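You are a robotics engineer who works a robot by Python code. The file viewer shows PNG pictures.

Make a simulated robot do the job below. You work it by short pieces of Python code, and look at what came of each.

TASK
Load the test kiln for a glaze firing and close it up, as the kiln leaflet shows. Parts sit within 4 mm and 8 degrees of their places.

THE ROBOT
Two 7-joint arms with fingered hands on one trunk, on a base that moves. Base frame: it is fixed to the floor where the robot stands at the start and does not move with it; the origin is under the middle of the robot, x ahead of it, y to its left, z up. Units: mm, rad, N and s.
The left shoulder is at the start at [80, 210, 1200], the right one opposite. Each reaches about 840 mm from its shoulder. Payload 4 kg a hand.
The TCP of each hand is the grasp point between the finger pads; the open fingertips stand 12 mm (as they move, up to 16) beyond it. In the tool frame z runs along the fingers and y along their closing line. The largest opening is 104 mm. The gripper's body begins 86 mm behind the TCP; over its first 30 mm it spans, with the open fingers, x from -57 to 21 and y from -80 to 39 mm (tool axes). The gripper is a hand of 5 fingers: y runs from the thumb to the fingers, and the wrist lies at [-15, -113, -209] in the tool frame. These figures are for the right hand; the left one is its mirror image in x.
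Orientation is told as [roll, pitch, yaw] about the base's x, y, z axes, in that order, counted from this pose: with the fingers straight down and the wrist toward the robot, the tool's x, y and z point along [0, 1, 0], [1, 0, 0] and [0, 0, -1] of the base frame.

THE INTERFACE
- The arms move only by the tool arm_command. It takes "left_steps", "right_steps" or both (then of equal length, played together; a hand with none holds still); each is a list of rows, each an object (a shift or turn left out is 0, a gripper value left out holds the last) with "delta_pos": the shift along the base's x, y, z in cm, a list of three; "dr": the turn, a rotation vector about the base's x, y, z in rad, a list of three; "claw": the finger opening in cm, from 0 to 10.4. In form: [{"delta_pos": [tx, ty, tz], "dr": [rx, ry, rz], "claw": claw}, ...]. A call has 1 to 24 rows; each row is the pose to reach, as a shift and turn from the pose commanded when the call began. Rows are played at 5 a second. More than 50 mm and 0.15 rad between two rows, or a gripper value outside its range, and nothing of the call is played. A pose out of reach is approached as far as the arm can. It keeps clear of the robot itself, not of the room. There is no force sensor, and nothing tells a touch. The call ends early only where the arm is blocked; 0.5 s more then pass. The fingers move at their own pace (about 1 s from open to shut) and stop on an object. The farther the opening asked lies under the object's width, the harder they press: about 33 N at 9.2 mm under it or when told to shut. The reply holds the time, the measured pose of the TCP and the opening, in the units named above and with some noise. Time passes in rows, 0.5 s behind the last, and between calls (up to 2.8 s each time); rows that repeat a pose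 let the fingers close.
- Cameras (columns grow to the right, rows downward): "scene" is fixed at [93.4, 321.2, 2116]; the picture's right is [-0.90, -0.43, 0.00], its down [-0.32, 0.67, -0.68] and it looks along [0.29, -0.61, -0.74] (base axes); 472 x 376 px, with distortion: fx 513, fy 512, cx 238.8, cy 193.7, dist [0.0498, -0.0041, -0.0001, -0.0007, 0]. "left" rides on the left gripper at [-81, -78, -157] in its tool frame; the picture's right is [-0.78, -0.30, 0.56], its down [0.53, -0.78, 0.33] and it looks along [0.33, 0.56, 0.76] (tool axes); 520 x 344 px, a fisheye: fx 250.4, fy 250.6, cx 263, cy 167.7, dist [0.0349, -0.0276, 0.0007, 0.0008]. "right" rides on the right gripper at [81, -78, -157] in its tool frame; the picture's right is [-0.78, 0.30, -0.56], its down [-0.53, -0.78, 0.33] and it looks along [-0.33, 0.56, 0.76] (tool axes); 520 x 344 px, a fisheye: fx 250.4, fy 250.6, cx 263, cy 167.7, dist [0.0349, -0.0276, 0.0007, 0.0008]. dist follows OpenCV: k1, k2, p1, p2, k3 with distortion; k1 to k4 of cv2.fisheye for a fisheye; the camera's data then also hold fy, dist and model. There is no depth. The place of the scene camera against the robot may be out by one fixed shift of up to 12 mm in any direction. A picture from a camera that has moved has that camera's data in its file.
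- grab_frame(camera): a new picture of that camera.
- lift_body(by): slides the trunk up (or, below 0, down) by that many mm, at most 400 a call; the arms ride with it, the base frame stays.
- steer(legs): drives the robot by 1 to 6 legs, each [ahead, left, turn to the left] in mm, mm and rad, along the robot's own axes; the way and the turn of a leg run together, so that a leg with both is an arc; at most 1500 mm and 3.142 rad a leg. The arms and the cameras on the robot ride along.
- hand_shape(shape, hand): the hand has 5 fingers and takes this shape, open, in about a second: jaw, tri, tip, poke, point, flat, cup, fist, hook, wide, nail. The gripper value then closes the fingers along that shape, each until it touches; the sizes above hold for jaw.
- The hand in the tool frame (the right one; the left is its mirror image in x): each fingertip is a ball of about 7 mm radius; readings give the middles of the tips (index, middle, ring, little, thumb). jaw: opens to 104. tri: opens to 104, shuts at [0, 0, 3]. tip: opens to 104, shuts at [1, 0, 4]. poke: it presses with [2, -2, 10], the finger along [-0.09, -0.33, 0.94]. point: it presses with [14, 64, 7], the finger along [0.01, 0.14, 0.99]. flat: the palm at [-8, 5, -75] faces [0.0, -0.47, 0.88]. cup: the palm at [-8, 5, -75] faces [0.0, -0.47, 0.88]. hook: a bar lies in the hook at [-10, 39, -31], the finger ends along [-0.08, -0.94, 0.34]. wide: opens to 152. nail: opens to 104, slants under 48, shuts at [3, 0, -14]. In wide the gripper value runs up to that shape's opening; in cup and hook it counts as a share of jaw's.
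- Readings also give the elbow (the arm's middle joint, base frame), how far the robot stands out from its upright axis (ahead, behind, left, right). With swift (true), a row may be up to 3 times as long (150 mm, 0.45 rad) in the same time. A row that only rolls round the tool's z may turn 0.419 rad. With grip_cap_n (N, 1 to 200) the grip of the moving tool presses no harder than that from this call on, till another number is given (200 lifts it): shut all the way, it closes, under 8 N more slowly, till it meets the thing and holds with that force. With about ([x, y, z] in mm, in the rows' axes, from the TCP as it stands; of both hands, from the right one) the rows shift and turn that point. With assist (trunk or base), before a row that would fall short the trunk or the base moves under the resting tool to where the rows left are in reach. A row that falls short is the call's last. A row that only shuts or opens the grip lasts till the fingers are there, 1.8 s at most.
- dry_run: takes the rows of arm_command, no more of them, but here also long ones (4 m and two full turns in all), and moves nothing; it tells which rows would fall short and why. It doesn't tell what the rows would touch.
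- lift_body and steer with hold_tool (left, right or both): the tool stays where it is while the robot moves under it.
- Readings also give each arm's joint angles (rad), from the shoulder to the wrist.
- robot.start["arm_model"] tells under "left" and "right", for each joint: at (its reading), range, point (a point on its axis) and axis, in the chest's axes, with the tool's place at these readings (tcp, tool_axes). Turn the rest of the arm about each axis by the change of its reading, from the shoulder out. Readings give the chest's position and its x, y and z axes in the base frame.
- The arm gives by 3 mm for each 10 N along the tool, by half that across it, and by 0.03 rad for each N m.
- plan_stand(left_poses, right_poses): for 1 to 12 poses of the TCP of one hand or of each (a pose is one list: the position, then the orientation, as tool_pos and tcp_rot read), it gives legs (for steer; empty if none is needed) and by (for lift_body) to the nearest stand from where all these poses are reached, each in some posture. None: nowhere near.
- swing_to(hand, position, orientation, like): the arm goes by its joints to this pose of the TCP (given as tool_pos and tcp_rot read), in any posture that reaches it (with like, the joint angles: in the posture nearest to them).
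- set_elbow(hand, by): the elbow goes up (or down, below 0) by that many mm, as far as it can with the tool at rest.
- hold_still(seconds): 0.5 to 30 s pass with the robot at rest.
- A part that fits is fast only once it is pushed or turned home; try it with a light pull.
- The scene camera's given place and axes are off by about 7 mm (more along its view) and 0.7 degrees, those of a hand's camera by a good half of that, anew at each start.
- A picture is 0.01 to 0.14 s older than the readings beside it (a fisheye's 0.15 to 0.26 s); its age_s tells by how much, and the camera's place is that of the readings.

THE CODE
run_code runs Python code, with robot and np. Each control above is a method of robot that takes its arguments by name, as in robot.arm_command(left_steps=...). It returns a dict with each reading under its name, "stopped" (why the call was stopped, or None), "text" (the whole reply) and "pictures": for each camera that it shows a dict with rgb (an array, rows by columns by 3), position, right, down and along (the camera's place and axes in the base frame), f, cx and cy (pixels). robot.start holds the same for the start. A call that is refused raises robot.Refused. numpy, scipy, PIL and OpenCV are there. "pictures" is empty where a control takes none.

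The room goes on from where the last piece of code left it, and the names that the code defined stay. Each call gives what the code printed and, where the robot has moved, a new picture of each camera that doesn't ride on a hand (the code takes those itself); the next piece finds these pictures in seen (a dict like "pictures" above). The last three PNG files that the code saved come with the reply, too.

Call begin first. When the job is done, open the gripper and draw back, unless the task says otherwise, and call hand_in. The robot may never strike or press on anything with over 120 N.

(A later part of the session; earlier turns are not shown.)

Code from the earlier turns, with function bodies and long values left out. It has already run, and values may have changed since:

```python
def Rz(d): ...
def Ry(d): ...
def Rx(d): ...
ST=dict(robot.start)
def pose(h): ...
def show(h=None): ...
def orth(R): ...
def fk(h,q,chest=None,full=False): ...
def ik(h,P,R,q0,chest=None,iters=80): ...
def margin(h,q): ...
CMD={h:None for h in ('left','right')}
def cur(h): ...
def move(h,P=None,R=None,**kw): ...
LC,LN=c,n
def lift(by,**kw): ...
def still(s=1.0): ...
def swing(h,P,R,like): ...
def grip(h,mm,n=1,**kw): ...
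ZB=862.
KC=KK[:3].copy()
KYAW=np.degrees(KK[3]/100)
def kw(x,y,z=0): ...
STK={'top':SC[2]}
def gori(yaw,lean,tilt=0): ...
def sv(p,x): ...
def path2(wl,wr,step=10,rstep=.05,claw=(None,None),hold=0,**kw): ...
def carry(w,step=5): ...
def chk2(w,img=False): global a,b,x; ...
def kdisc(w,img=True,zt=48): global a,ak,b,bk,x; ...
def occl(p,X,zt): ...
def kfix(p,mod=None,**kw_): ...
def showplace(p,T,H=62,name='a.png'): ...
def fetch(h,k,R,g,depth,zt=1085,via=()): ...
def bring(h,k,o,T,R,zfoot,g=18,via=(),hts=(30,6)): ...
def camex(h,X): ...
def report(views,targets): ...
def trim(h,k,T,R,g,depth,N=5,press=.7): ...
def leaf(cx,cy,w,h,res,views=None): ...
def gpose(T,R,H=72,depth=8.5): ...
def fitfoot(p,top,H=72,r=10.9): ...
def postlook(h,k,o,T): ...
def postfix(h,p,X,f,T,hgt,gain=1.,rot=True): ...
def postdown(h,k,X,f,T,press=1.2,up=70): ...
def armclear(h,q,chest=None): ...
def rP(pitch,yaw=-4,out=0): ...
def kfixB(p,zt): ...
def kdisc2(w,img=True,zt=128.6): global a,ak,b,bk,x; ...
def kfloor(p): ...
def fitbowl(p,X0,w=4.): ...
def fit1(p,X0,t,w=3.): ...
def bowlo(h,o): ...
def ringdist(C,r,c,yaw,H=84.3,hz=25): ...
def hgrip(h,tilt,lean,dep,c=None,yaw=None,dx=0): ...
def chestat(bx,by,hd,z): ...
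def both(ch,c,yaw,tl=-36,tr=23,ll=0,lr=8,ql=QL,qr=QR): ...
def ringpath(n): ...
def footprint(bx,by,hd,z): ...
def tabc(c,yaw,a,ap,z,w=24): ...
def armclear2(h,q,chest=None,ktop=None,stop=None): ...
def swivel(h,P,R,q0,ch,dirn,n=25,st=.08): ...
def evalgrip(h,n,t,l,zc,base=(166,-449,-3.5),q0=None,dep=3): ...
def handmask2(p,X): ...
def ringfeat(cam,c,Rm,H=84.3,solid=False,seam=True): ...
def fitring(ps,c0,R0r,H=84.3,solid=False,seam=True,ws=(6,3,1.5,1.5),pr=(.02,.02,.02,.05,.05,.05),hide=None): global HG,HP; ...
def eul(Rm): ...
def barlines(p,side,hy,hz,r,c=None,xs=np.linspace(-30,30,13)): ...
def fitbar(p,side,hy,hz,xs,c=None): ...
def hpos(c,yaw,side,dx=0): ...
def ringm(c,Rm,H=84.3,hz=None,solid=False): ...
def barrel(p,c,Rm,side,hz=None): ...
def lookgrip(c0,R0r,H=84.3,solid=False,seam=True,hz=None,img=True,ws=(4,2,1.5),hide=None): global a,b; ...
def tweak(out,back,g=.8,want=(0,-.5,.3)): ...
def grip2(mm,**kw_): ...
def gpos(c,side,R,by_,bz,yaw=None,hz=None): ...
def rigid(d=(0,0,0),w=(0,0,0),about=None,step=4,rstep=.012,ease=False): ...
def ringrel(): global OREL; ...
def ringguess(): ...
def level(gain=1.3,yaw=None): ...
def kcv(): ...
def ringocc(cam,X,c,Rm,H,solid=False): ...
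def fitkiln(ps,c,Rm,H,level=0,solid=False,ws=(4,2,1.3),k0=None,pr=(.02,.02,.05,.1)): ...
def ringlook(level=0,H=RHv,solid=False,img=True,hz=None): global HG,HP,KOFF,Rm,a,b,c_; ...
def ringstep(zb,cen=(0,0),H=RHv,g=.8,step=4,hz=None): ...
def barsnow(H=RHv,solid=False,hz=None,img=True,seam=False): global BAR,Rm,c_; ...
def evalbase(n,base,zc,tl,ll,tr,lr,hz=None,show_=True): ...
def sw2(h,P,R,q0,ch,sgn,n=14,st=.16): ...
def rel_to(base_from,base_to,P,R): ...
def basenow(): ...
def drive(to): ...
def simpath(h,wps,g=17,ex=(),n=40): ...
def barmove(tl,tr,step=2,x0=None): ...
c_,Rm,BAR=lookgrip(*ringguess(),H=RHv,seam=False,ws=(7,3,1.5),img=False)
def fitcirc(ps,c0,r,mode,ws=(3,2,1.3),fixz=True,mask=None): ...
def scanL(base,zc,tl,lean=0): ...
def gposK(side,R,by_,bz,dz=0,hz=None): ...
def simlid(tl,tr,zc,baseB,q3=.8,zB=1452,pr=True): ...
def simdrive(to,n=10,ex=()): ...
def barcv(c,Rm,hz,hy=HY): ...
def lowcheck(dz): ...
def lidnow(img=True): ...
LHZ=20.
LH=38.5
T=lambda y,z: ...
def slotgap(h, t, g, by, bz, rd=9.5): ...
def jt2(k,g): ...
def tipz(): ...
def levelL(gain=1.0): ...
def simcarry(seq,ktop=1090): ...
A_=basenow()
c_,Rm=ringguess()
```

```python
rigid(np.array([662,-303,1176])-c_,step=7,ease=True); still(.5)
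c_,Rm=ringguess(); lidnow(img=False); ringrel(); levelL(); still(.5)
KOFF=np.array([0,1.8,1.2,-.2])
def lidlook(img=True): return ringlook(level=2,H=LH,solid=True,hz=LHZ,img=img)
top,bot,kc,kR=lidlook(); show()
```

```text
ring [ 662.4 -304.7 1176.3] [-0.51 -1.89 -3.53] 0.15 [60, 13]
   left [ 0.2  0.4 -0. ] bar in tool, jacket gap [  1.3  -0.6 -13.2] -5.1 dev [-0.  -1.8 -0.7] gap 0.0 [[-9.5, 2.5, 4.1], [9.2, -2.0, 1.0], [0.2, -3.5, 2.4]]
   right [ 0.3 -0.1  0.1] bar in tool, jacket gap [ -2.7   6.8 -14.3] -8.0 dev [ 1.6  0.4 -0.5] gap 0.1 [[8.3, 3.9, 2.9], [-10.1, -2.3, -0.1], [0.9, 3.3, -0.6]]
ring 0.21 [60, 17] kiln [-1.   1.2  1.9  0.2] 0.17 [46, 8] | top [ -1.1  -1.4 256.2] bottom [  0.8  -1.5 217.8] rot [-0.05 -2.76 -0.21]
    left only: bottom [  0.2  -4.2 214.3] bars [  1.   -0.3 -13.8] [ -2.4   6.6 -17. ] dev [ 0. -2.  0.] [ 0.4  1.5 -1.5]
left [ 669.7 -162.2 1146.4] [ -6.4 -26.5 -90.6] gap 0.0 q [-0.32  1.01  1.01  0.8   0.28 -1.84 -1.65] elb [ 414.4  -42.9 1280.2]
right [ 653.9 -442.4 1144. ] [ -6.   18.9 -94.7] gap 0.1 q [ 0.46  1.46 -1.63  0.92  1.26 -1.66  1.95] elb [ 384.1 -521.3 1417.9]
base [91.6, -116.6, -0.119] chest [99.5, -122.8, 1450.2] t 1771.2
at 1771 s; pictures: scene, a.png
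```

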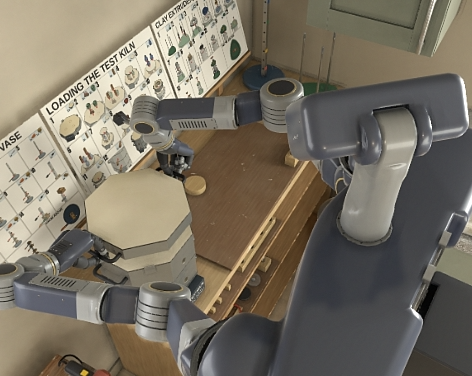

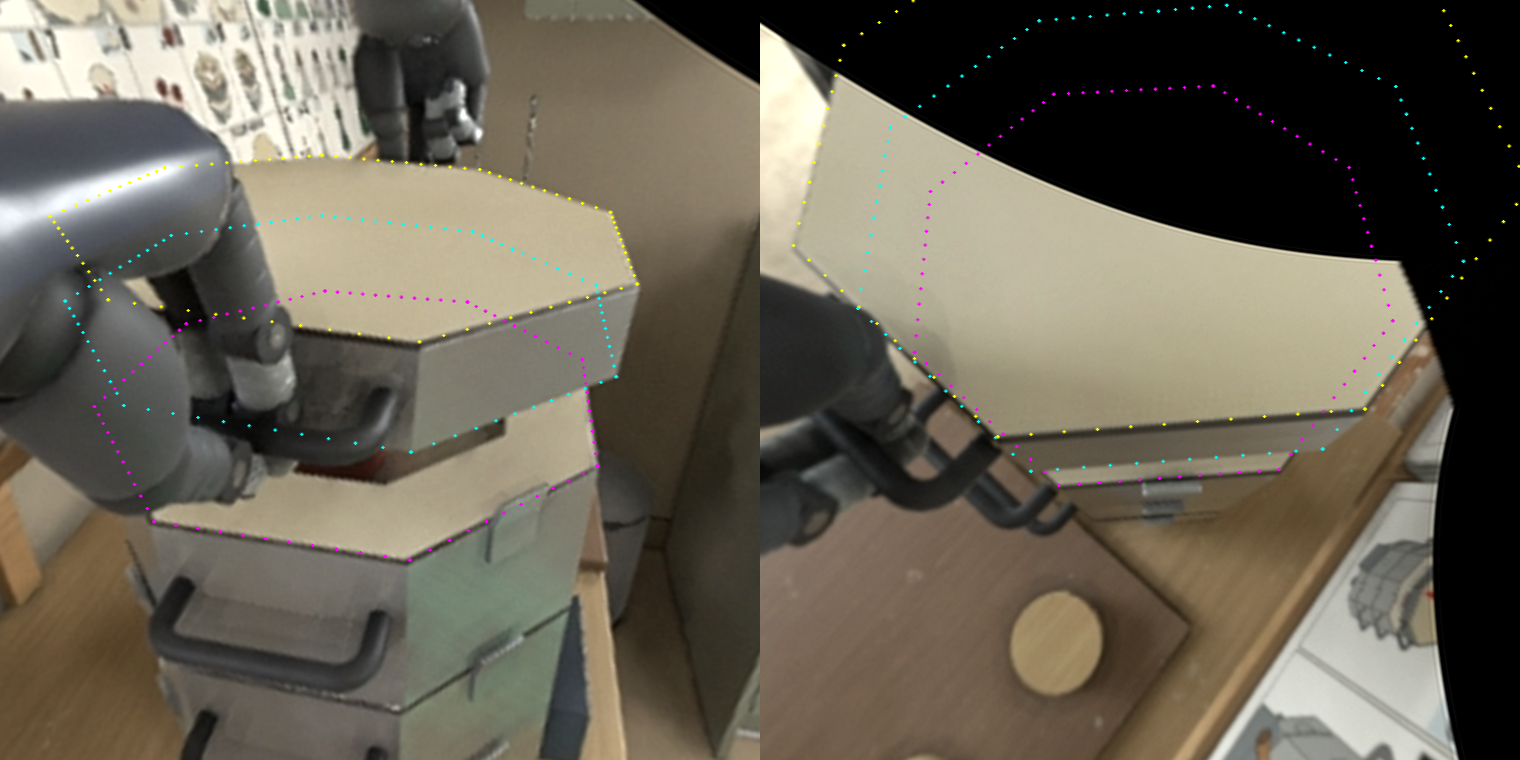

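```python
still(2); top,bot,kc,kR=lidlook(False)
ringstep(bot[2],H=LH,g=1,hz=LHZ); still(1.5); top,bot,kc,kR=lidlook(); show()
```

```text
ring 0.22 [60, 17] kiln [-0.9  1.2  1.9  0.2] 0.2 [48, 8] | top [ -1.2  -1.4 257.4] bottom [  1.   -1.7 218.9] rot [-0.48 -3.22 -0.03]
    left only: bottom [  0.4  -4.3 215.5] bars [  1.   -0.3 -13.7] [ -2.2   6.  -19.2] dev [ 0.  -2.   0.2] [ 0.4  1.6 -1.5]
ring 0.14 [58, 10] kiln [-1.4  0.6  0.3  0.3] 0.47 [49, 8] | top [ -0.2   0.8 258.9] bottom [ -0.8   0.7 220.4] rot [-0.21  0.9  -0.28]
    left only: bottom [ -1.1  -1.7 217. ] bars [  1.3   0.  -12.7] [ -3.8   6.7 -18.2] dev [-0.7 -1.1  0.2] [ 0.6  2.  -0.2]
left [ 668.  -159.5 1147.6] [-10.3 -25.7 -89. ] gap 0.0 q [-0.3   1.03  1.    0.76  0.26 -1.85 -1.6 ] elb [ 415.9  -41.2 1286.9]
right [ 654.2 -439.2 1143. ] [ -9.9  19.1 -95.7] gap 0.1 q [ 0.41  1.45 -1.62  0.83  1.28 -1.7   1.89] elb [ 394.6 -506.  1418.5]
base [91.6, -116.6, -0.119] chest [99.6, -122.8, 1450.2] t 1780.0
at 1780 s; pictures: scene, a.png
```

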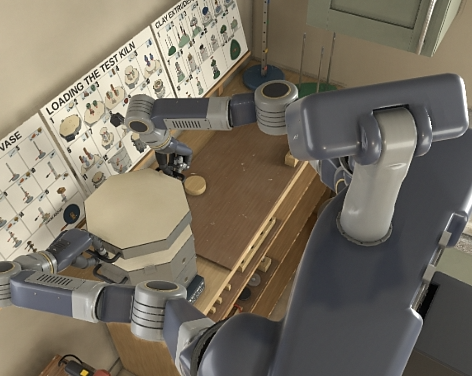

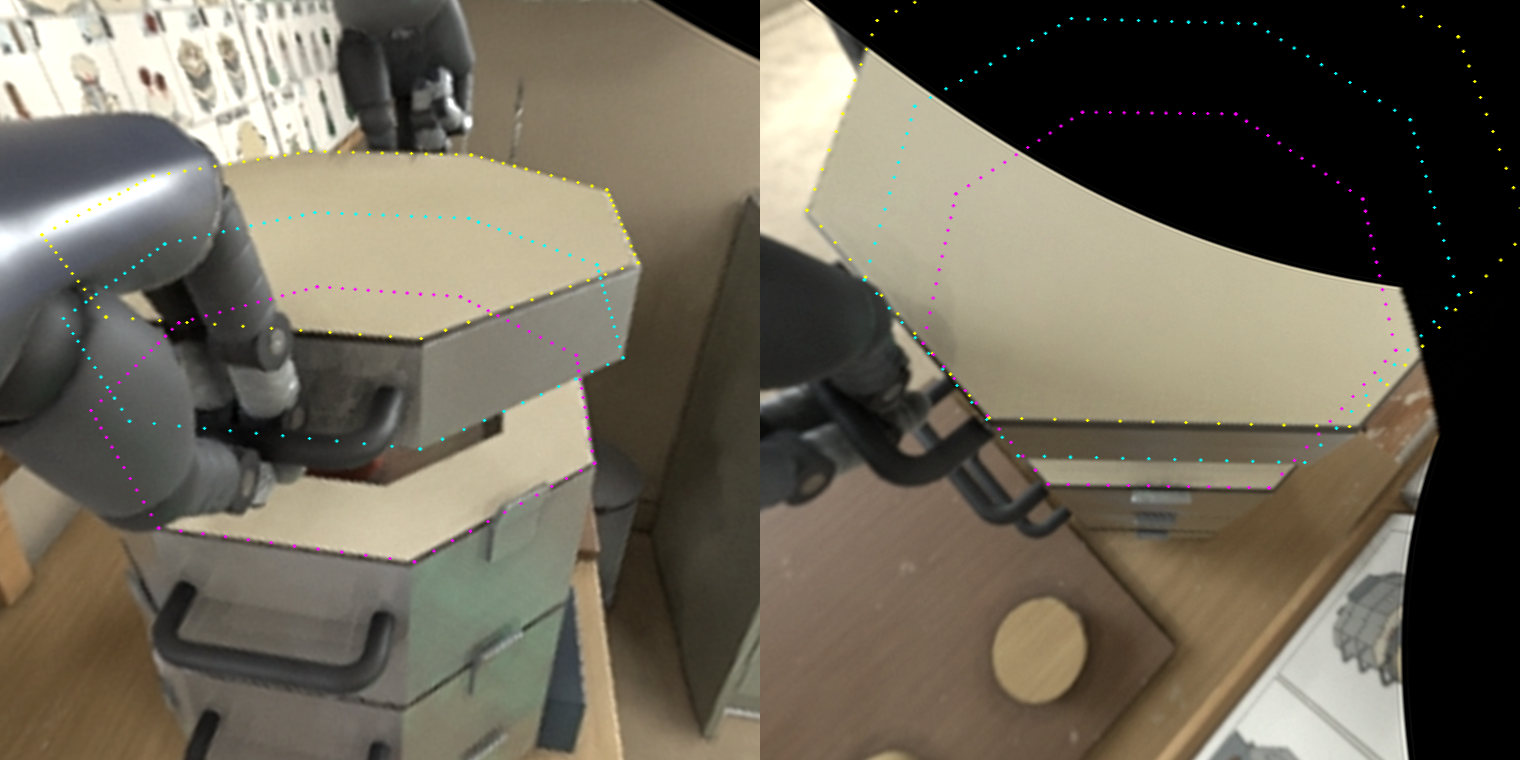

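```python
r=lift(-25); print(r['stopped']); still(1); top,bot,kc,kR=lidlook(False); top,bot,kc,kR=lidlook(); print((c_-KC).round(1)); show()
```

```text
None
ring 0.16 [61, 13] kiln [-1.7  0.2  0.5 -0.2] 0.32 [34, 6] | top [  0.7   1.2 233.9] bottom [  0.3   1.1 195.4] rot [-0.17  0.5   0.29]
    left only: bottom [ -1.1  -3.  191.2] bars [  1.3   0.2 -13.1] [ -3.    6.7 -18.4] dev [0.2 0.5 0.4] [ 0.7 -0.1 -0.1]
ring 0.16 [61, 14] kiln [-2.   0.1  0.1 -0.2] 0.19 [31, 6] | top [  0.9   1.3 234.4] bottom [  0.6   1.2 195.9] rot [-0.16  0.45  0.26]
    left only: bottom [ -0.9  -2.7 191.2] bars [  1.3   0.2 -13.2] [ -2.9   6.6 -18.4] dev [0.2 0.5 0.4] [ 0.6 -0.1 -0.1]
[ -1.    1.4 234.4]
left [ 668.8 -160.  1121.5] [-10.3 -25.7 -89. ] gap 0.0 q [-0.31  1.04  1.03  0.76  0.23 -1.85 -1.61] elb [ 419.2  -45.4 1265.2]
right [ 653.9 -439.6 1119. ] [ -9.6  19.2 -95.8] gap 0.1 q [ 0.41  1.45 -1.63  0.82  1.28 -1.7   1.89] elb [ 390.7 -505.2 1389. ]
base [91.6, -116.6, -0.119] chest [98.9, -123.4, 1426.3] t 1783.6
at 1784 s; pictures: scene, a.png
```

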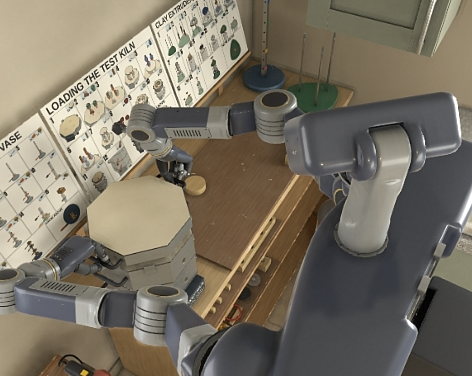

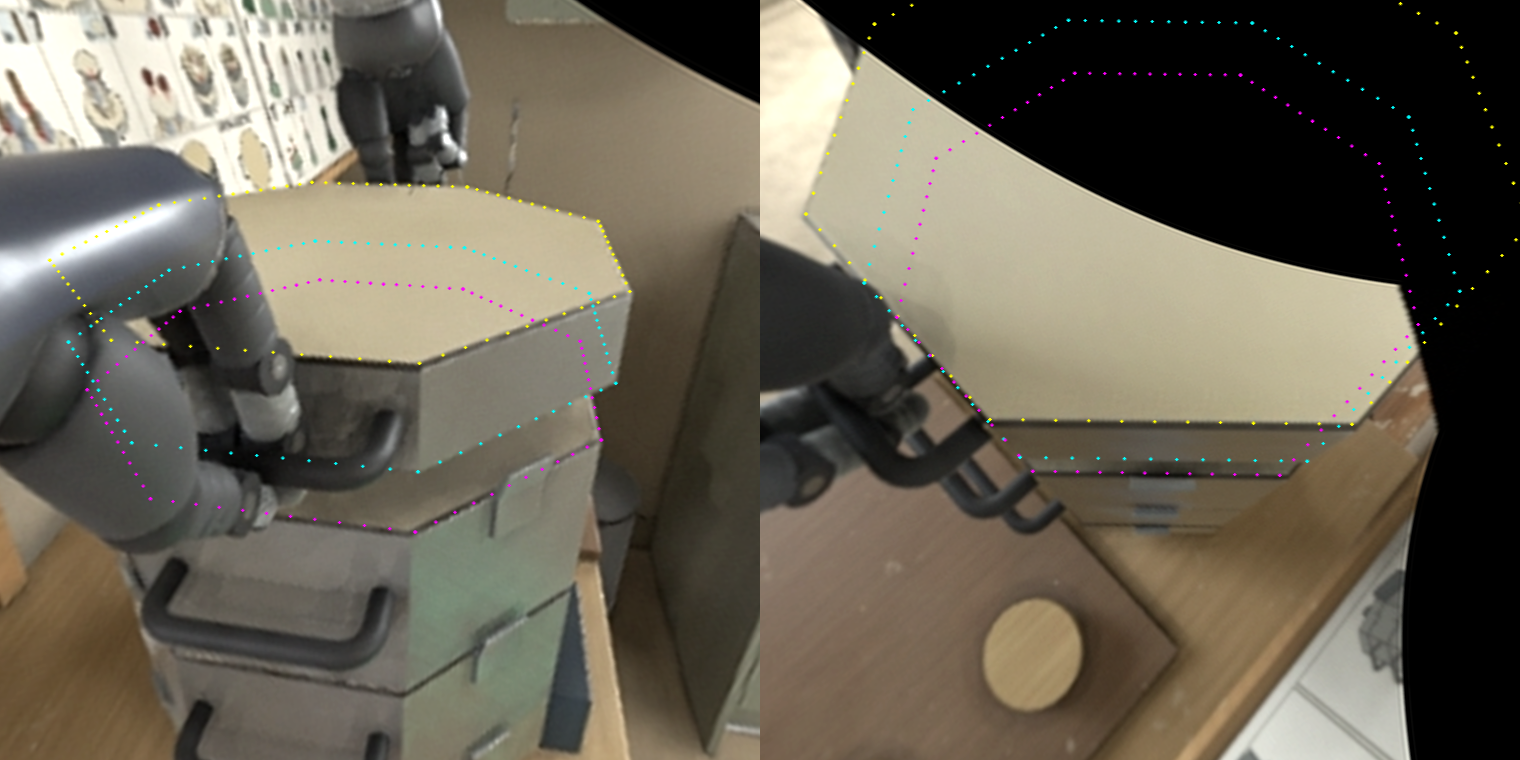

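```python
ringstep(176,cen=(0,.4),H=LH,g=.6,step=2,hz=LHZ); still(1); top,bot,kc,kR=lidlook(); print((c_-KC).round(1)); show()
```

```text
ring 0.18 [63, 15] kiln [ 0.7  5.1  4.4 -0.5] 0.16 [25, 0] | top [ -1.2  -4.5 210.4] bottom [ -1.5  -4.5 171.9] rot [-0.11  0.49  0.63]
    left only: bottom [ -1.5  -3.8 172.1] bars [  1.2  -0.1 -13.1] [ -2.9   6.5 -19.6] dev [0.4 0.2 0.8] [ 1.7 -0.1 -0.9]
[ -0.7   0.7 214.8]
left [ 669.3 -159.6 1103.1] [ -9.9 -25.6 -89.5] gap 0.0 q [-0.29  1.02  1.03  0.71  0.23 -1.81 -1.66] elb [ 421.   -40.6 1262.2]
right [ 654.3 -439.6 1097.6] [ -9.1  19.5 -95.7] gap 0.1 q [ 0.41  1.42 -1.64  0.82  1.26 -1.66  1.9 ] elb [ 391.6 -506.9 1381.7]
base [91.6, -116.6, -0.119] chest [98.9, -123.3, 1426.3] t 1788.3
at 1788 s; pictures: scene, a.png
```

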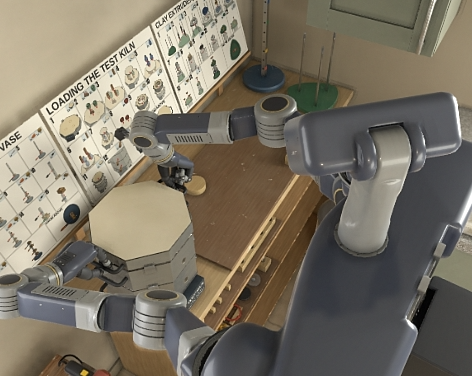

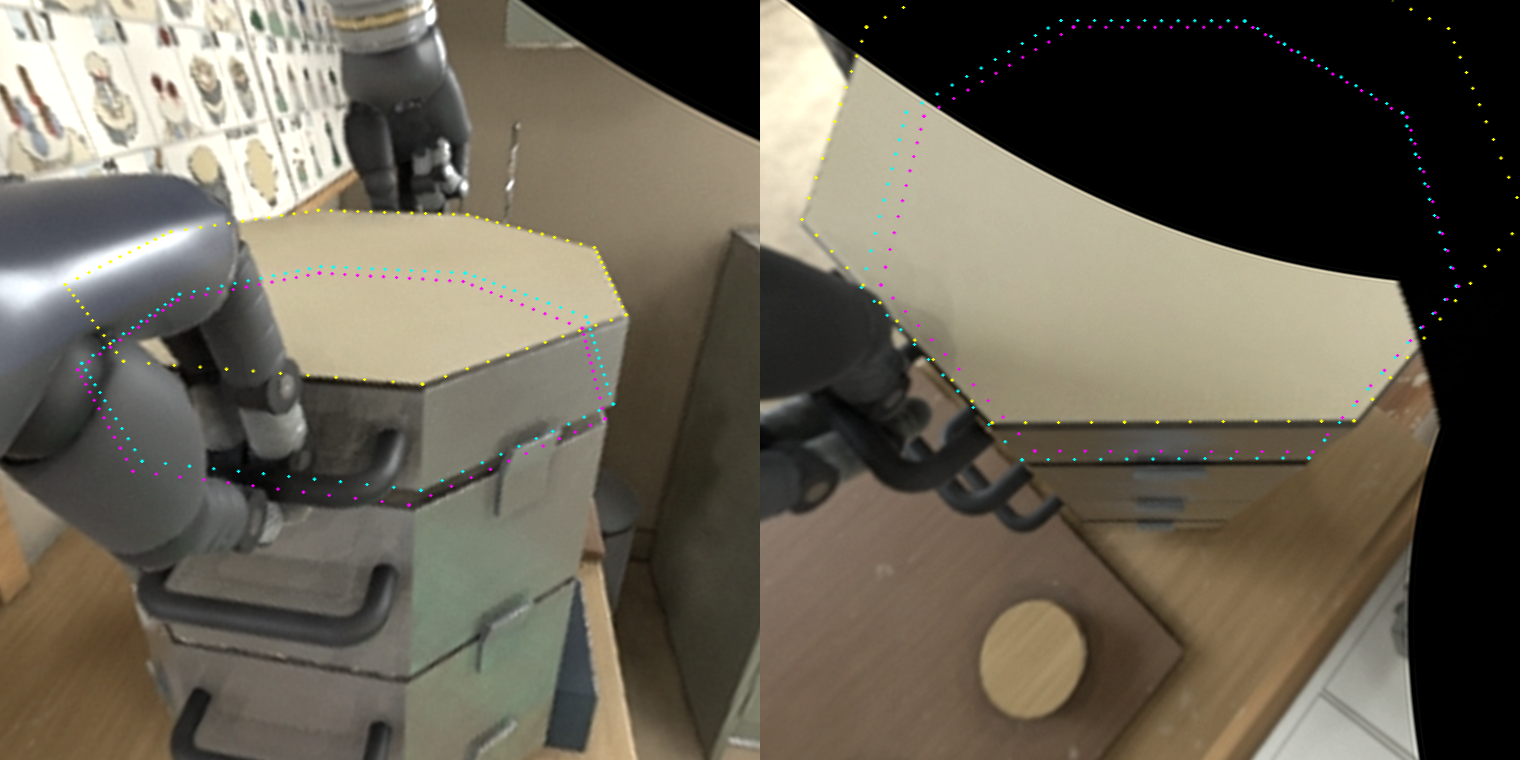

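```python
rigid((0,0,-10),step=1.5,ease=True); still(.7)
c_,Rm=KC+[-.7,.7,208.5],Rz(KYAW); lidnow(); print((c_-KC).round(1))
```

```text
ring [ 662.4 -303.5 1129.6] [ 0.09 -0.25 -3.79] 0.18 [58, 13]
   left [0.8 1.7 0.2] bar in tool, jacket gap [  0.8  -1.5 -15.6] -7.0 dev [ 0.1 -0.3  5.3] gap 0.0 [[-9.5, 2.5, 4.1], [9.8, -1.5, -0.2], [0.2, -3.5, 2.4]]
   right [-0.  -0.2 -0.2] bar in tool, jacket gap [ -2.6   6.6 -19.9] -9.6 dev [0.4 0.2 3.2] gap 0.1 [[8.2, 2.2, 1.1], [-10.3, -5.8, -2.0], [0.7, 6.3, -2.6]]
[ -1.8   0.9 210.1]
at 1792 s; pictures: scene, a.png
```

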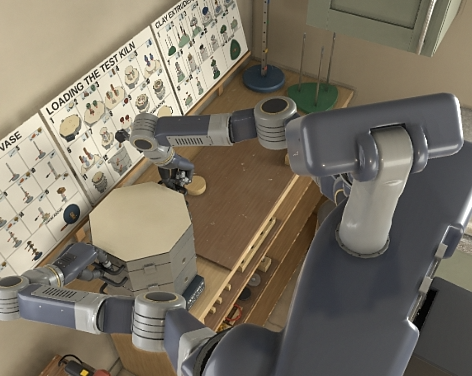

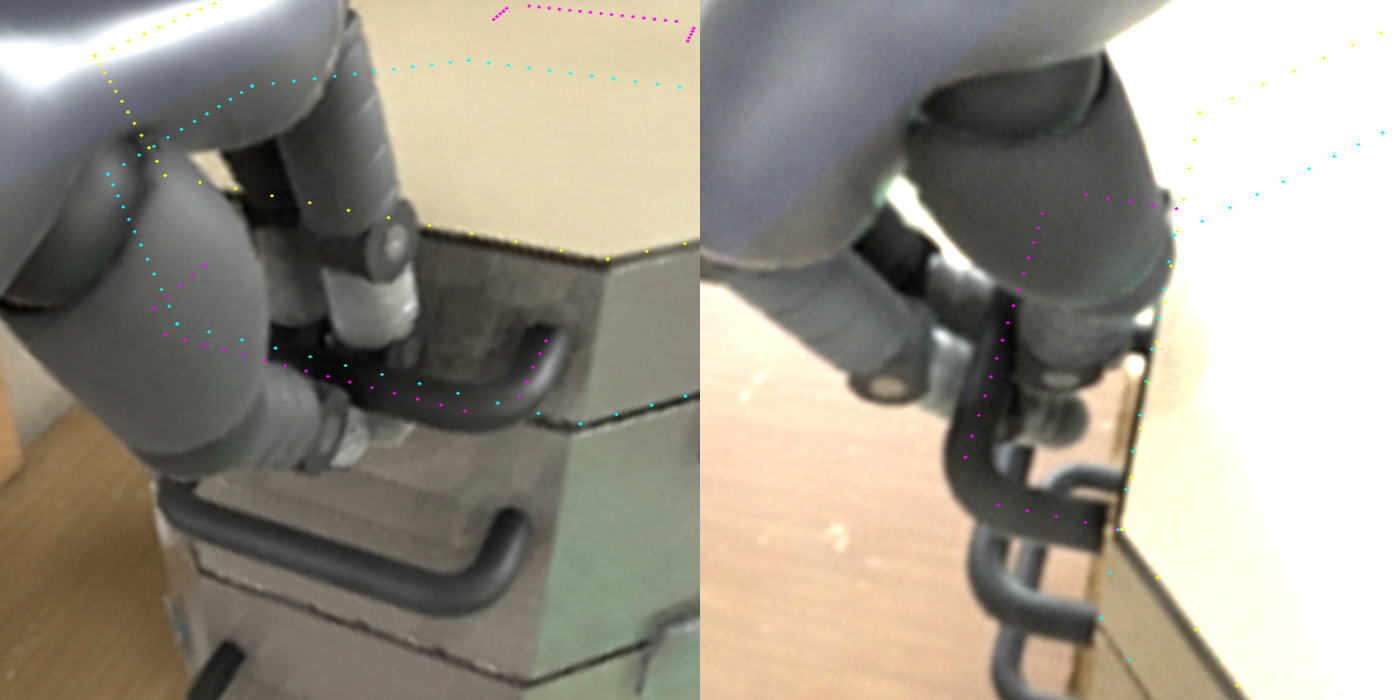

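```python
LTOP=c_.copy(); LH=39.; LHZ=20.5
grip2(7); still(1.5); lidnow(img=False)
def barto(Rl,tl,Rr,tr,step=1.5,rstep=.02):
    w=[]
    for h,s,R,t in (('left',1,Rl,tl),('right',-1,Rr,tr)):
        P0,R0_=pose(h); X=P0+R0_@BAR[h]; new=np.array([BAR[h][0],*t]); w.append([(X-R@new,R)]); BAR[h]=new
    return path2(*w,step=step,rstep=rstep)
RL=gori(KYAW-90,0,-31); RR=gori(KYAW-90,0,20)
barto(RL,(1.5,-8),RR,(-.5,-8)); still(.5); lidnow(); print((c_-LTOP).round(1)); show()
```

```text
ring [ 662.6 -304.  1130.1] [ 0.08 -0.33 -3.99] 0.13 [61, 15]
   left [ 0.4  0.4 -0.1] bar in tool, jacket gap [  1.8   4.1 -12.3] -0.5 dev [0.4 4.3 5.2] gap 7.7 [[-8.0, 11.3, 2.8], [9.4, 10.0, 4.0], [0.2, -9.8, 3.8]]
   right [-0.2 -0.1  0. ] bar in tool, jacket gap [ -2.4   5.4 -20.3] -8.6 dev [-0.2 -1.2  2.9] gap 3.8 [[9.0, 6.2, 3.0], [-10.3, -3.9, -3.2], [0.9, 5.5, -2.4]]
ring [ 663.8 -304.3 1131.7] [-1.07 -0.07 -4.12] 0.15 [61, 16]
   left [-0.1 -0.7 -0.4] bar in tool, jacket gap [ 3.6  0.7 -2.3] 1.9 dev [-0.3  1.2  3.3] gap 7.1 [[-8.7, 9.8, 3.5], [9.6, 10.0, 3.8], [-0.6, -11.1, 3.1]]
   right [-0.4 -0.5 -0.3] bar in tool, jacket gap [ -1.8   3.4 -14.9] -4.6 dev [ 0.1  5.4 -1.1] gap 4.4 [[9.0, 6.2, 3.0], [-10.3, -3.9, -3.2], [0.4, 0.4, -1.8]]
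[ 1.5 -0.8  2.1]
left [ 670.8 -156.8 1105.3] [  0.5 -31.3 -94.1] gap 7.1 q [-0.32  0.96  1.07  0.81  0.34 -1.82 -1.8 ] elb [ 406.2  -41.2 1247.6]
right [ 654.2 -446.2 1100.1] [ -0.3  19.9 -93.6] gap 4.4 q [ 0.54  1.42 -1.65  1.02  1.21 -1.55  2.03] elb [ 366.4 -534.4 1381. ]
base [91.6, -116.6, -0.119] chest [99.4, -122.1, 1425.1] t 1800.6
at 1801 s; pictures: scene, a.png
```

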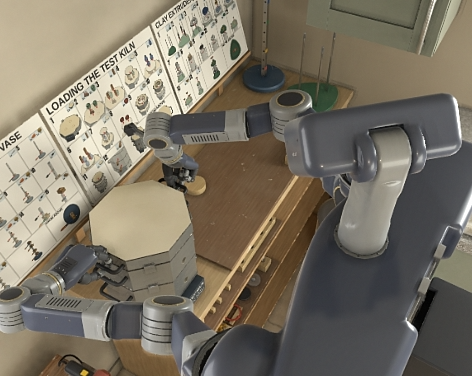

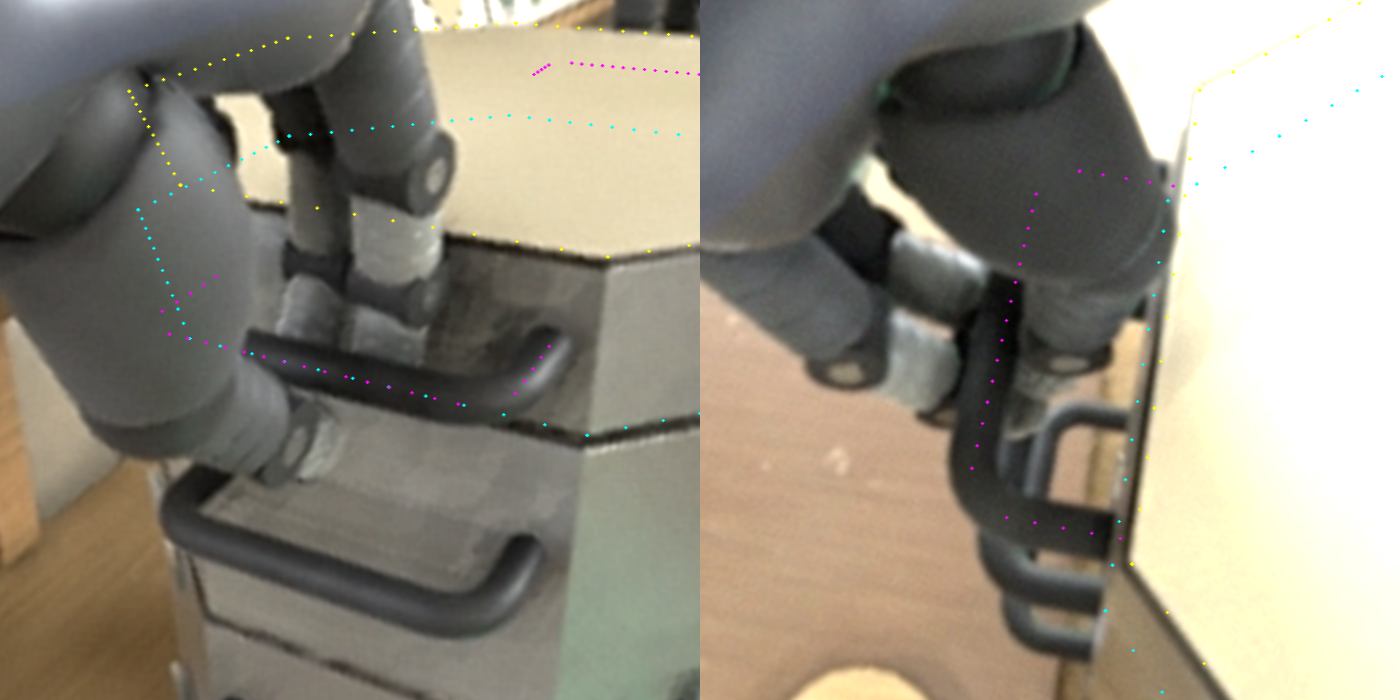

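```python
P,R=cur('right'); move('right',P+[0,1,-5.5],R); still(.5)
c_,Rm=LTOP.copy(),Rz(KYAW); lidnow(img=False); print((c_-LTOP).round(1))
grip('right',18); still(1.5); lidnow(); print((c_-LTOP).round(1))
```

```text
ring [ 664.  -304.8 1131.9] [-0.52 -0.14 -4.1 ] 0.19 [61, 16]
   left [ 0.1 -0.8 -0.4] bar in tool, jacket gap [ 3.7  0.8 -2.6] 2.0 dev [-0.4  0.9  4.6] gap 7.6 [[-8.8, 11.0, 3.8], [8.8, 10.5, 4.1], [-0.6, -11.1, 3.1]]
   right [-0.2 -0.1 -0.9] bar in tool, jacket gap [ -1.8   4.4 -15.9] -6.0 dev [0.4 5.8 1.8] gap 3.6 [[9.0, 7.4, 2.4], [-10.6, -3.3, -4.1], [1.3, 1.9, -1.4]]
[ 1.6 -1.3  2.2]
ring [ 663.4 -303.5 1128.6] [-0.08  0.14 -3.92] 0.14 [58, 19]
   left [0.3 2.2 0.5] bar in tool, jacket gap [ 2.5 -2.3 -3.8] -1.0 dev [-0.7  2.1  4.2] gap 7.2 [[-9.1, 10.5, 4.3], [8.9, 10.5, 4.2], [-0.6, -11.1, 3.1]]
   right [-0.4  0.2 -1.8] bar in tool, jacket gap [-1.8 -3.7 -4.7] 3.8 dev [-0.4 -4.   4.5] gap 17.0 [[8.7, 14.6, 4.3], [-8.6, 16.3, 4.2], [-1.1, -17.0, 2.9]]
[ 1. -0. -1.]
at 1807 s; pictures: scene, a.png
```

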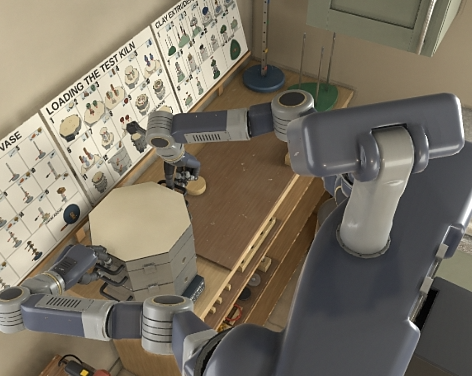

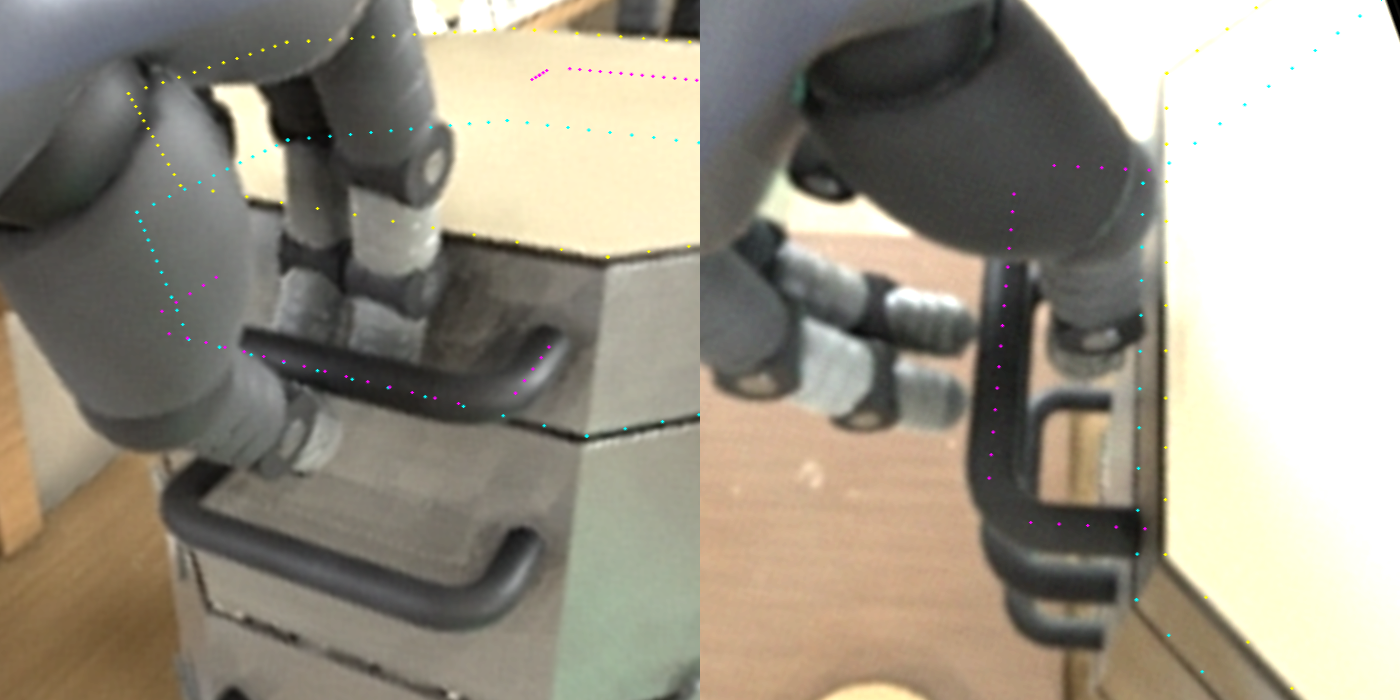

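```python
grip('left',12); still(1); lidnow(img=False)
barmove((0,2),(-1.5,2),step=1.5); still(.5); lidnow(img=False)
barmove((-.5,12),(-1,12),step=2.5); barmove((0,70),(0,70),step=10); still(.5); lidnow(); print((c_-LTOP).round(1)); show()
```

```text
ring [ 663.9 -303.4 1129.3] [ 0.08 -0.19 -3.88] 0.14 [60, 21]
   left [0.3 1.5 0.2] bar in tool, jacket gap [ 2.3 -1.5 -3.6] -0.3 dev [0.  2.2 4.7] gap 12.1 [[-9.3, 12.4, 4.9], [7.7, 12.8, 3.8], [0.2, -13.6, 3.0]]
   right [ 0.3 -0.1 -0.1] bar in tool, jacket gap [-0.8 -3.8 -6.8] 3.0 dev [-0.3 -3.4  4.3] gap 17.0 [[8.7, 14.6, 4.3], [-8.6, 16.3, 4.2], [-1.1, -17.0, 2.9]]
ring [ 664.1 -303.2 1128.9] [ 0.    0.19 -3.84] 0.17 [63, 22]
   left [0.4 2.5 0.7] bar in tool, jacket gap [ 1.8 -1.1  0.8] 2.0 dev [0.3 1.9 4.4] gap 13.3 [[-8.7, 13.3, 3.7], [9.1, 13.5, 4.2], [0.2, -13.6, 3.0]]
   right [ 0.3  0.  -0.5] bar in tool, jacket gap [-0.9 -2.   2.6] 5.2 dev [-0.1 -3.8  4. ] gap 17.0 [[8.7, 14.6, 4.3], [-8.6, 16.3, 4.2], [-1.1, -17.0, 2.9]]
ring [ 664.1 -303.4 1129.3] [ 0.03  0.05 -3.61] 0.2 [73, 29]
   left [-1.3 -0.6 -0.1] bar in tool, jacket gap [ 2.1  2.8 73.2] 64.4 dev [-0.1  2.9  5. ] gap 12.4 [[-8.7, 13.3, 3.7], [9.1, 13.5, 4.2], [0.2, -13.6, 3.0]]
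   right [ 0.8 -0.1  0.8] bar in tool, jacket gap [-0.  -1.2 68.3] 52.5 dev [-0.2 -4.3  3.9] gap 17.0 [[8.7, 14.6, 4.3], [-8.6, 16.3, 4.2], [-1.1, -17.0, 2.9]]
[ 1.8  0.1 -0.3]
left [ 673.9 -114.8 1170.5] [  0.5 -31.2 -94.1] gap 12.4 q [-0.27  1.05  1.06  0.93  0.31 -2.   -1.71] elb [ 424.9  -35.  1263.8]
right [ 653.4 -477.3 1173.2] [  0.   19.8 -94.3] gap 17.0 q [ 0.6   1.55 -1.58  1.05  1.28 -1.67  1.96] elb [ 361.3 -551.5 1415.8]
base [91.6, -116.6, -0.119] chest [95.9, -123.7, 1420.4] t 1818.4
at 1818 s; pictures: scene, a.png
```

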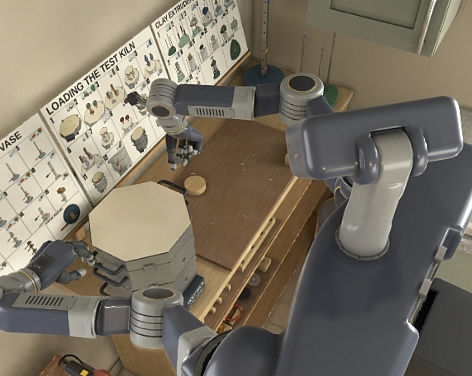

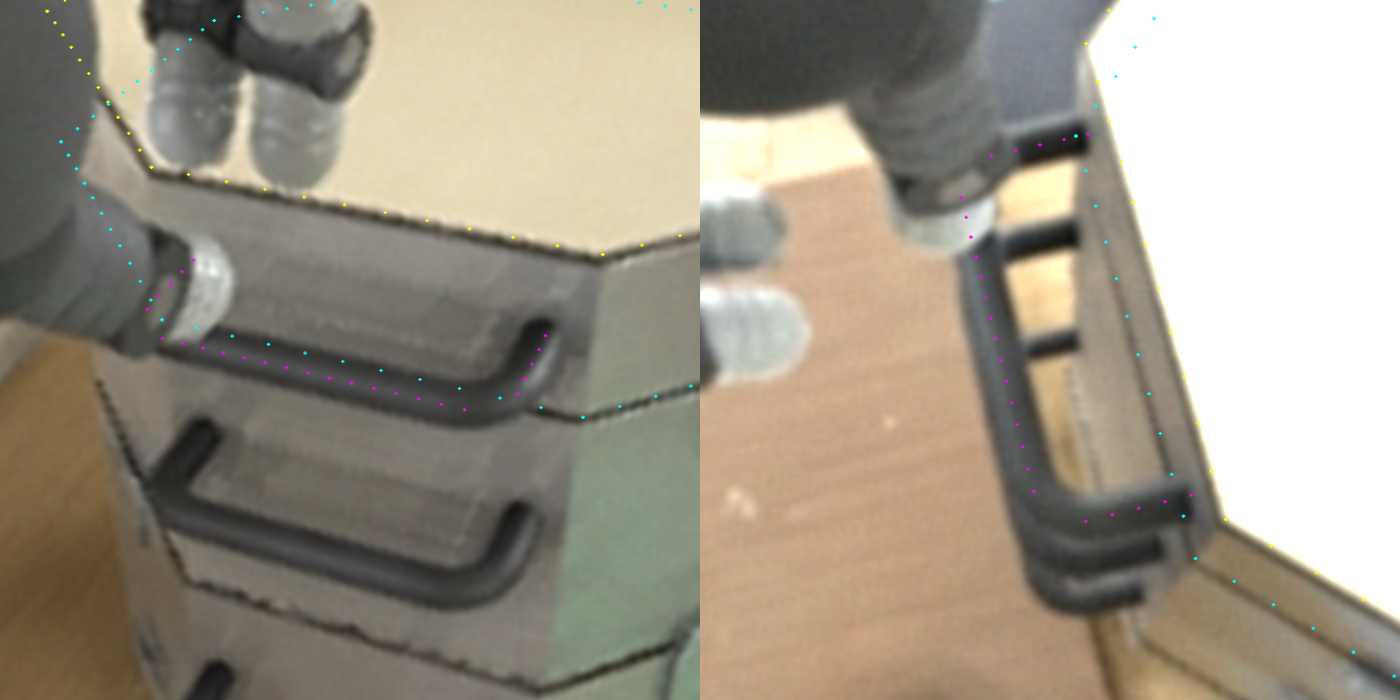

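```python
LTOP=c_.copy(); CMD['left']=CMD['right']=None
STK['kiln']=LTOP[2]; STK['top']=ZB
q=np.array(ST['left_joint angles']); ch=(np.array(ST['chest position']),orth(np.array(ST['chest axes']).T))
P0,R0_=pose('left'); P0=P0+[0,25,0]
def sw3(h,P,R,q0,ch,sgn,n=14,st=.16):
    q,e,er=ik(h,P,R,q0,ch); out=[]; prev=None
    for i in range(n):
        p,r,pts,axs=fk(h,q,ch,True); out.append((q.copy(),pts[3]))
        J=np.vstack([np.cross(axs,p-pts).T/300,axs.T]); nv=np.linalg.svd(J)[2][-1]
        if prev is None: nv=nv*np.sign(nv[2])*sgn
        elif nv@prev<0: nv=-nv
        prev=nv; q,e,er=ik(h,P,R,q+nv*st*2,ch)
        if e>1: break
    return out
L=sw3('left',P0,R0_,q,ch,-1,n=12)
for q_,e_ in L: print(q_.round(2),e_.round(),armclear2('left',q_,ch)[0])
```

```text
[-0.11  0.96  0.72  0.91  0.63 -1.98 -1.6 ] [ 425.   10. 1235.] (147, 'leaf')
[-0.03  0.91  0.5   0.91  0.83 -1.92 -1.53] [ 420.   35. 1222.] (147, 'leaf')
[ 0.07  0.88  0.28  0.91  1.01 -1.86 -1.48] [ 416.   61. 1214.] (147, 'leaf')
[ 0.17  0.87  0.05  0.91  1.18 -1.79 -1.44] [ 413.   88. 1210.] (147, 'leaf')
[ 0.28  0.87 -0.19  0.91  1.36 -1.71 -1.42] [ 411.  115. 1212.] (147, 'leaf')
[ 0.38  0.9  -0.42  0.91  1.53 -1.63 -1.41] [ 411.  143. 1218.] (147, 'leaf')
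[ 0.47  0.94 -0.65  0.91  1.7  -1.54 -1.41] [ 412.  170. 1230.] (147, 'leaf')
[ 0.55  1.   -0.88  0.91  1.88 -1.45 -1.43] [ 415.  194. 1247.] (147, 'leaf')
[ 0.61  1.08 -1.1   0.91  2.08 -1.37 -1.47] [ 419.  215. 1270.] (147, 'leaf')
[ 0.64  1.17 -1.3   0.91  2.28 -1.29 -1.52] [ 425.  232. 1296.] (147, 'leaf')
[ 0.66  1.26 -1.5   0.91  2.49 -1.23 -1.59] [ 432.  242. 1326.] (147, 'leaf')
[ 0.66  1.35 -1.69  0.91  2.71 -1.18 -1.68] [ 439.  246. 1356.] (147, 'leaf')
at 1818 s; pictures: none, as the robot has not moved
```

```python
for i in (0,2,4,6,7):
    r=swing('left',P0,R0_,L[i][0]); print(r['stopped'],np.round(ST['left_joint angles'],2),pose('left')[0].round(1))
show()
```

```text
None [-0.11  0.94  0.71  0.92  0.66 -1.98 -1.6 ] [ 673.8  -90.6 1170. ]
None [ 0.06  0.87  0.3   0.92  1.   -1.86 -1.49] [ 673.7  -90.2 1169.6]
None [ 0.26  0.86 -0.15  0.92  1.32 -1.72 -1.42] [ 673.4  -90.  1170.1]
None [ 0.46  0.92 -0.6   0.92  1.66 -1.56 -1.41] [ 674.4  -89.9 1169.9]
None [ 0.55  0.99 -0.87  0.92  1.87 -1.46 -1.43] [ 674.4  -89.9 1170.1]
left [ 674.4  -89.9 1170.1] [  0.4 -31.3 -94.1] gap 12.4 q [ 0.55  0.99 -0.87  0.92  1.87 -1.46 -1.43] elb [ 409.2  193.9 1249.5]
right [ 652.9 -476.3 1173.5] [  0.   19.7 -94.3] gap 17.0 q [ 0.6   1.55 -1.58  1.04  1.27 -1.66  1.96] elb [ 358.6 -551.8 1417.5]
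base [91.6, -116.6, -0.119] chest [96.5, -122.0, 1425.3] t 1824.6
at 1825 s; pictures: scene
```

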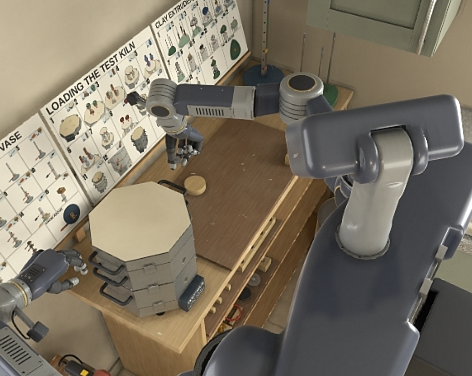

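```python
RF=np.array([[0,0,1.],[1,0,0],[0,1,0]])   # columns: tool x=+Y, y=+Z, z=+X
def rins(psi,pitch=0,yaw=0): return Rz(KYAW+yaw)@Ry(pitch)@Rx(psi)@RF
HOLE=[kw(-119.8,1.7,84.3-54.5+1),kw(-119.8,1.7,2*84.3-54.5+1)]; print(HOLE)
KX=Rz(KYAW)@[1,0,0]
res=[]
for psi in (0,30,60,90):
    R=rins(psi)
    for base in ((0,-100,0),(-50,-100,0),(0,-200,0),(-50,-200,0),(0,-50,-15),(50,-100,-20)):
        for zc in (1150,1280):
            ch=chestat(*base,zc); best=None
            for q0 in ([0,.5,0,1.8,0,0,0],[.3,.8,-.8,1.8,1,.5,0],[.3,.8,-.8,1.8,-1,.5,0],[0,.5,-.3,1.8,1,-.8,-1],[0,.5,-.3,1.8,-1,-.8,1]):
                q=np.array(q0,float); mg=9; ok=True; qs=[]
                for P in (HOLE[0]-KX*12,HOLE[0]-KX*90,HOLE[1]-KX*90,HOLE[1]-KX*12):
                    q,e,er=ik('right',P,R,q,ch,iters=40); ok&=(e<1 and er<.01); mg=min(mg,margin('right',q).min()); qs.append(q)
                    if not ok: break
                if ok and (best is None or mg>best[0]): best=(mg,qs[0],fk('right',qs[0],ch,True)[2][3],qs[1][3])
            if best: print(psi,base,zc,'%.2f'%best[0],best[1].round(2),best[2].round(),'%.2f'%best[3])
```

```text
[array([ 544.7 , -294.94,  950.32]), array([ 544.7 , -294.94, 1034.62])]
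0 (0, -100, 0) 1150 0.54 [-0.23 -0.13  0.16  1.56  0.18  0.79 -0.2 ] [  24. -318.  855.] 1.74
0 (0, -100, 0) 1280 0.74 [ 0.36 -0.   -0.42  1.01  0.1   1.22 -0.1 ] [  59. -309.  981.] 1.19
0 (-50, -100, 0) 1150 0.66 [-0.2   0.04  0.16  1.42  0.11  0.76 -0.15] [  23. -306.  850.] 1.64
0 (-50, -100, 0) 1280 0.78 [ 0.27  0.18 -0.43  0.84  0.24  1.23 -0.15] [  61. -326.  982.] 1.08
0 (0, -200, 0) 1150 0.63 [-0.87 -0.05  0.42  1.5   0.55  0.9  -0.68] [  53. -428.  852.] 1.67
0 (0, -200, 0) 1280 0.67 [ 0.05  0.09 -0.57  0.93  0.51  1.31 -0.47] [  90. -420.  980.] 1.12
0 (-50, -200, 0) 1150 0.74 [-0.83  0.13  0.53  1.35  0.34  0.84 -0.51] [  37. -386.  851.] 1.56
0 (-50, -200, 0) 1280 0.69 [-0.56  0.25  0.3   0.75  0.23  1.28 -0.33] [  73. -374.  985.] 1.00
0 (0, -50, -15) 1150 0.68 [ 0.92  0.18 -1.3   1.39  0.35  0.78 -0.21] [  24. -325.  855.] 1.62
0 (0, -50, -15) 1280 0.77 [-0.11  0.19 -0.1   0.81  0.03  1.22 -0.  ] [  60. -279.  982.] 1.06
0 (50, -100, -20) 1150 0.60 [-0.48 -0.03  0.03  1.49  0.2   0.78 -0.24] [  24. -326.  851.] 1.69
0 (50, -100, -20) 1280 0.76 [ 0.06  0.1  -0.61  0.92  0.26  1.23 -0.2 ] [  62. -339.  981.] 1.14
30 (0, -100, 0) 1150 0.56 [-1.11 -0.11  0.74  1.55  0.89  0.99 -0.38] [  47. -346.  854.] 1.73
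30 (0, -100, 0) 1280 0.70 [ 0.1   0.03 -0.41  1.01  0.64  1.28 -0.01] [  70. -315.  980.] 1.19
30 (-50, -100, 0) 1150 0.68 [-0.01  0.08 -0.25  1.4   0.77  0.91 -0.3 ] [  36. -313.  850.] 1.62
30 (-50, -100, 0) 1280 0.71 [ 0.02  0.2  -0.37  0.83  0.71  1.29 -0.  ] [  72. -316.  983.] 1.08
30 (0, -200, 0) 1150 0.72 [-0.17  0.07 -0.47  1.42  0.97  1.19 -0.59] [  86. -416.  850.] 1.59
30 (0, -200, 0) 1280 0.42 [-0.28  0.19 -0.46  0.85  0.97  1.51 -0.25] [ 120. -406.  983.] 1.05
30 (-50, -200, 0) 1150 0.78 [-0.34  0.21 -0.23  1.27  0.95  1.14 -0.53] [  73. -398.  853.] 1.48
30 (-50, -200, 0) 1280 0.47 [-0.35  0.35 -0.34  0.66  0.96  1.48 -0.17] [ 111. -386.  992.] 0.93
30 (0, -50, -15) 1150 0.68 [-0.98  0.1   0.67  1.4   0.53  0.78 -0.09] [  27. -253.  851.] 1.63
30 (0, -50, -15) 1280 0.77 [-0.08  0.21 -0.43  0.83  0.65  1.24  0.08] [  65. -288.  983.] 1.09
30 (50, -100, -20) 1150 0.64 [-0.26  0.02 -0.4   1.47  0.8   0.95 -0.35] [  41. -330.  850.] 1.67
30 (50, -100, -20) 1280 0.68 [-0.23  0.14 -0.54  0.91  0.77  1.32 -0.06] [  78. -336.  981.] 1.12
60 (0, -100, 0) 1150 0.53 [ 0.48 -0.02 -0.91  1.61  1.23  1.09 -0.3 ] [  58. -314.  851.] 1.79
60 (0, -100, 0) 1280 0.64 [-0.14  0.04 -0.33  1.12  1.11  1.29  0.12] [  75. -315.  980.] 1.30
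60 (-50, -100, 0) 1150 0.66 [-0.25  0.14 -0.15  1.46  1.26  1.05 -0.29] [  54. -305.  851.] 1.68
60 (-50, -100, 0) 1280 0.68 [-0.19  0.2  -0.26  0.96  1.12  1.26  0.14] [  72. -305.  983.] 1.19
60 (0, -200, 0) 1150 0.46 [-0.53  0.18 -0.23  1.43  1.31  1.39 -0.41] [ 112. -395.  852.] 1.60
60 (0, -200, 0) 1280 0.31 [-0.51  0.24 -0.3   0.92  1.31  1.56  0.01] [ 129. -388.  985.] 1.11
60 (-50, -200, 0) 1150 0.56 [-0.55  0.31 -0.11  1.27  1.29  1.31 -0.35] [  92. -373.  859.] 1.49
60 (-50, -200, 0) 1280 0.41 [-0.53  0.38 -0.18  0.73  1.26  1.48  0.08] [ 113. -364.  995.] 0.99
60 (0, -50, -15) 1150 0.63 [-0.68  0.13  0.18  1.48  1.19  0.91 -0.23] [  39. -261.  851.] 1.71
60 (0, -50, -15) 1280 0.81 [-0.29  0.19 -0.32  0.98  1.07  1.17  0.2 ] [  61. -277.  982.] 1.22
60 (50, -100, -20) 1150 0.62 [-0.53  0.09 -0.3   1.52  1.28  1.13 -0.32] [  64. -327.  850.] 1.72
60 (50, -100, -20) 1280 0.62 [-0.47  0.15 -0.42  1.02  1.18  1.33  0.1 ] [  82. -328.  981.] 1.23
90 (0, -100, 0) 1150 0.46 [-0.39  0.07 -0.12  1.73  1.66  1.24 -0.23] [  81. -310.  850.] 1.91
90 (0, -100, 0) 1280 0.66 [ 0.45  0.07 -1.03  1.32  1.57  1.28  0.23] [  81. -328.  981.] 1.49
90 (-50, -100, 0) 1150 0.59 [-0.62  0.22  0.22  1.57  1.63  1.12 -0.23] [  64. -278.  853.] 1.79
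90 (-50, -100, 0) 1280 0.72 [-0.36  0.19 -0.1   1.16  1.5   1.17  0.24] [  64. -297.  982.] 1.38
90 (0, -200, 0) 1150 0.32 [-0.7   0.26 -0.08  1.51  1.61  1.49 -0.2 ] [ 126. -372.  856.] 1.68
90 (0, -200, 0) 1280 0.33 [-0.68  0.24 -0.12  1.1   1.59  1.5   0.23] [ 122. -377.  985.] 1.28
90 (-50, -200, 0) 1150 0.46 [-0.7   0.38  0.03  1.36  1.59  1.38 -0.17] [ 101. -348.  865.] 1.57
90 (-50, -200, 0) 1280 0.46 [-0.68  0.37  0.    0.93  1.52  1.39  0.27] [ 101. -351.  994.] 1.16
90 (0, -50, -15) 1150 0.55 [-0.54  0.19 -0.05  1.6   1.71  1.06 -0.25] [  59. -263.  852.] 1.83
90 (0, -50, -15) 1280 0.86 [-0.46  0.16 -0.16  1.19  1.48  1.07  0.25] [  52. -269.  981.] 1.42
90 (50, -100, -20) 1150 0.55 [-0.72  0.17 -0.15  1.62  1.67  1.25 -0.23] [  83. -315.  852.] 1.83
90 (50, -100, -20) 1280 0.67 [-0.32  0.16 -0.65  1.22  1.62  1.31  0.23] [  87. -336.  982.] 1.42
at 1825 s; pictures: none, as the robot has not moved
```

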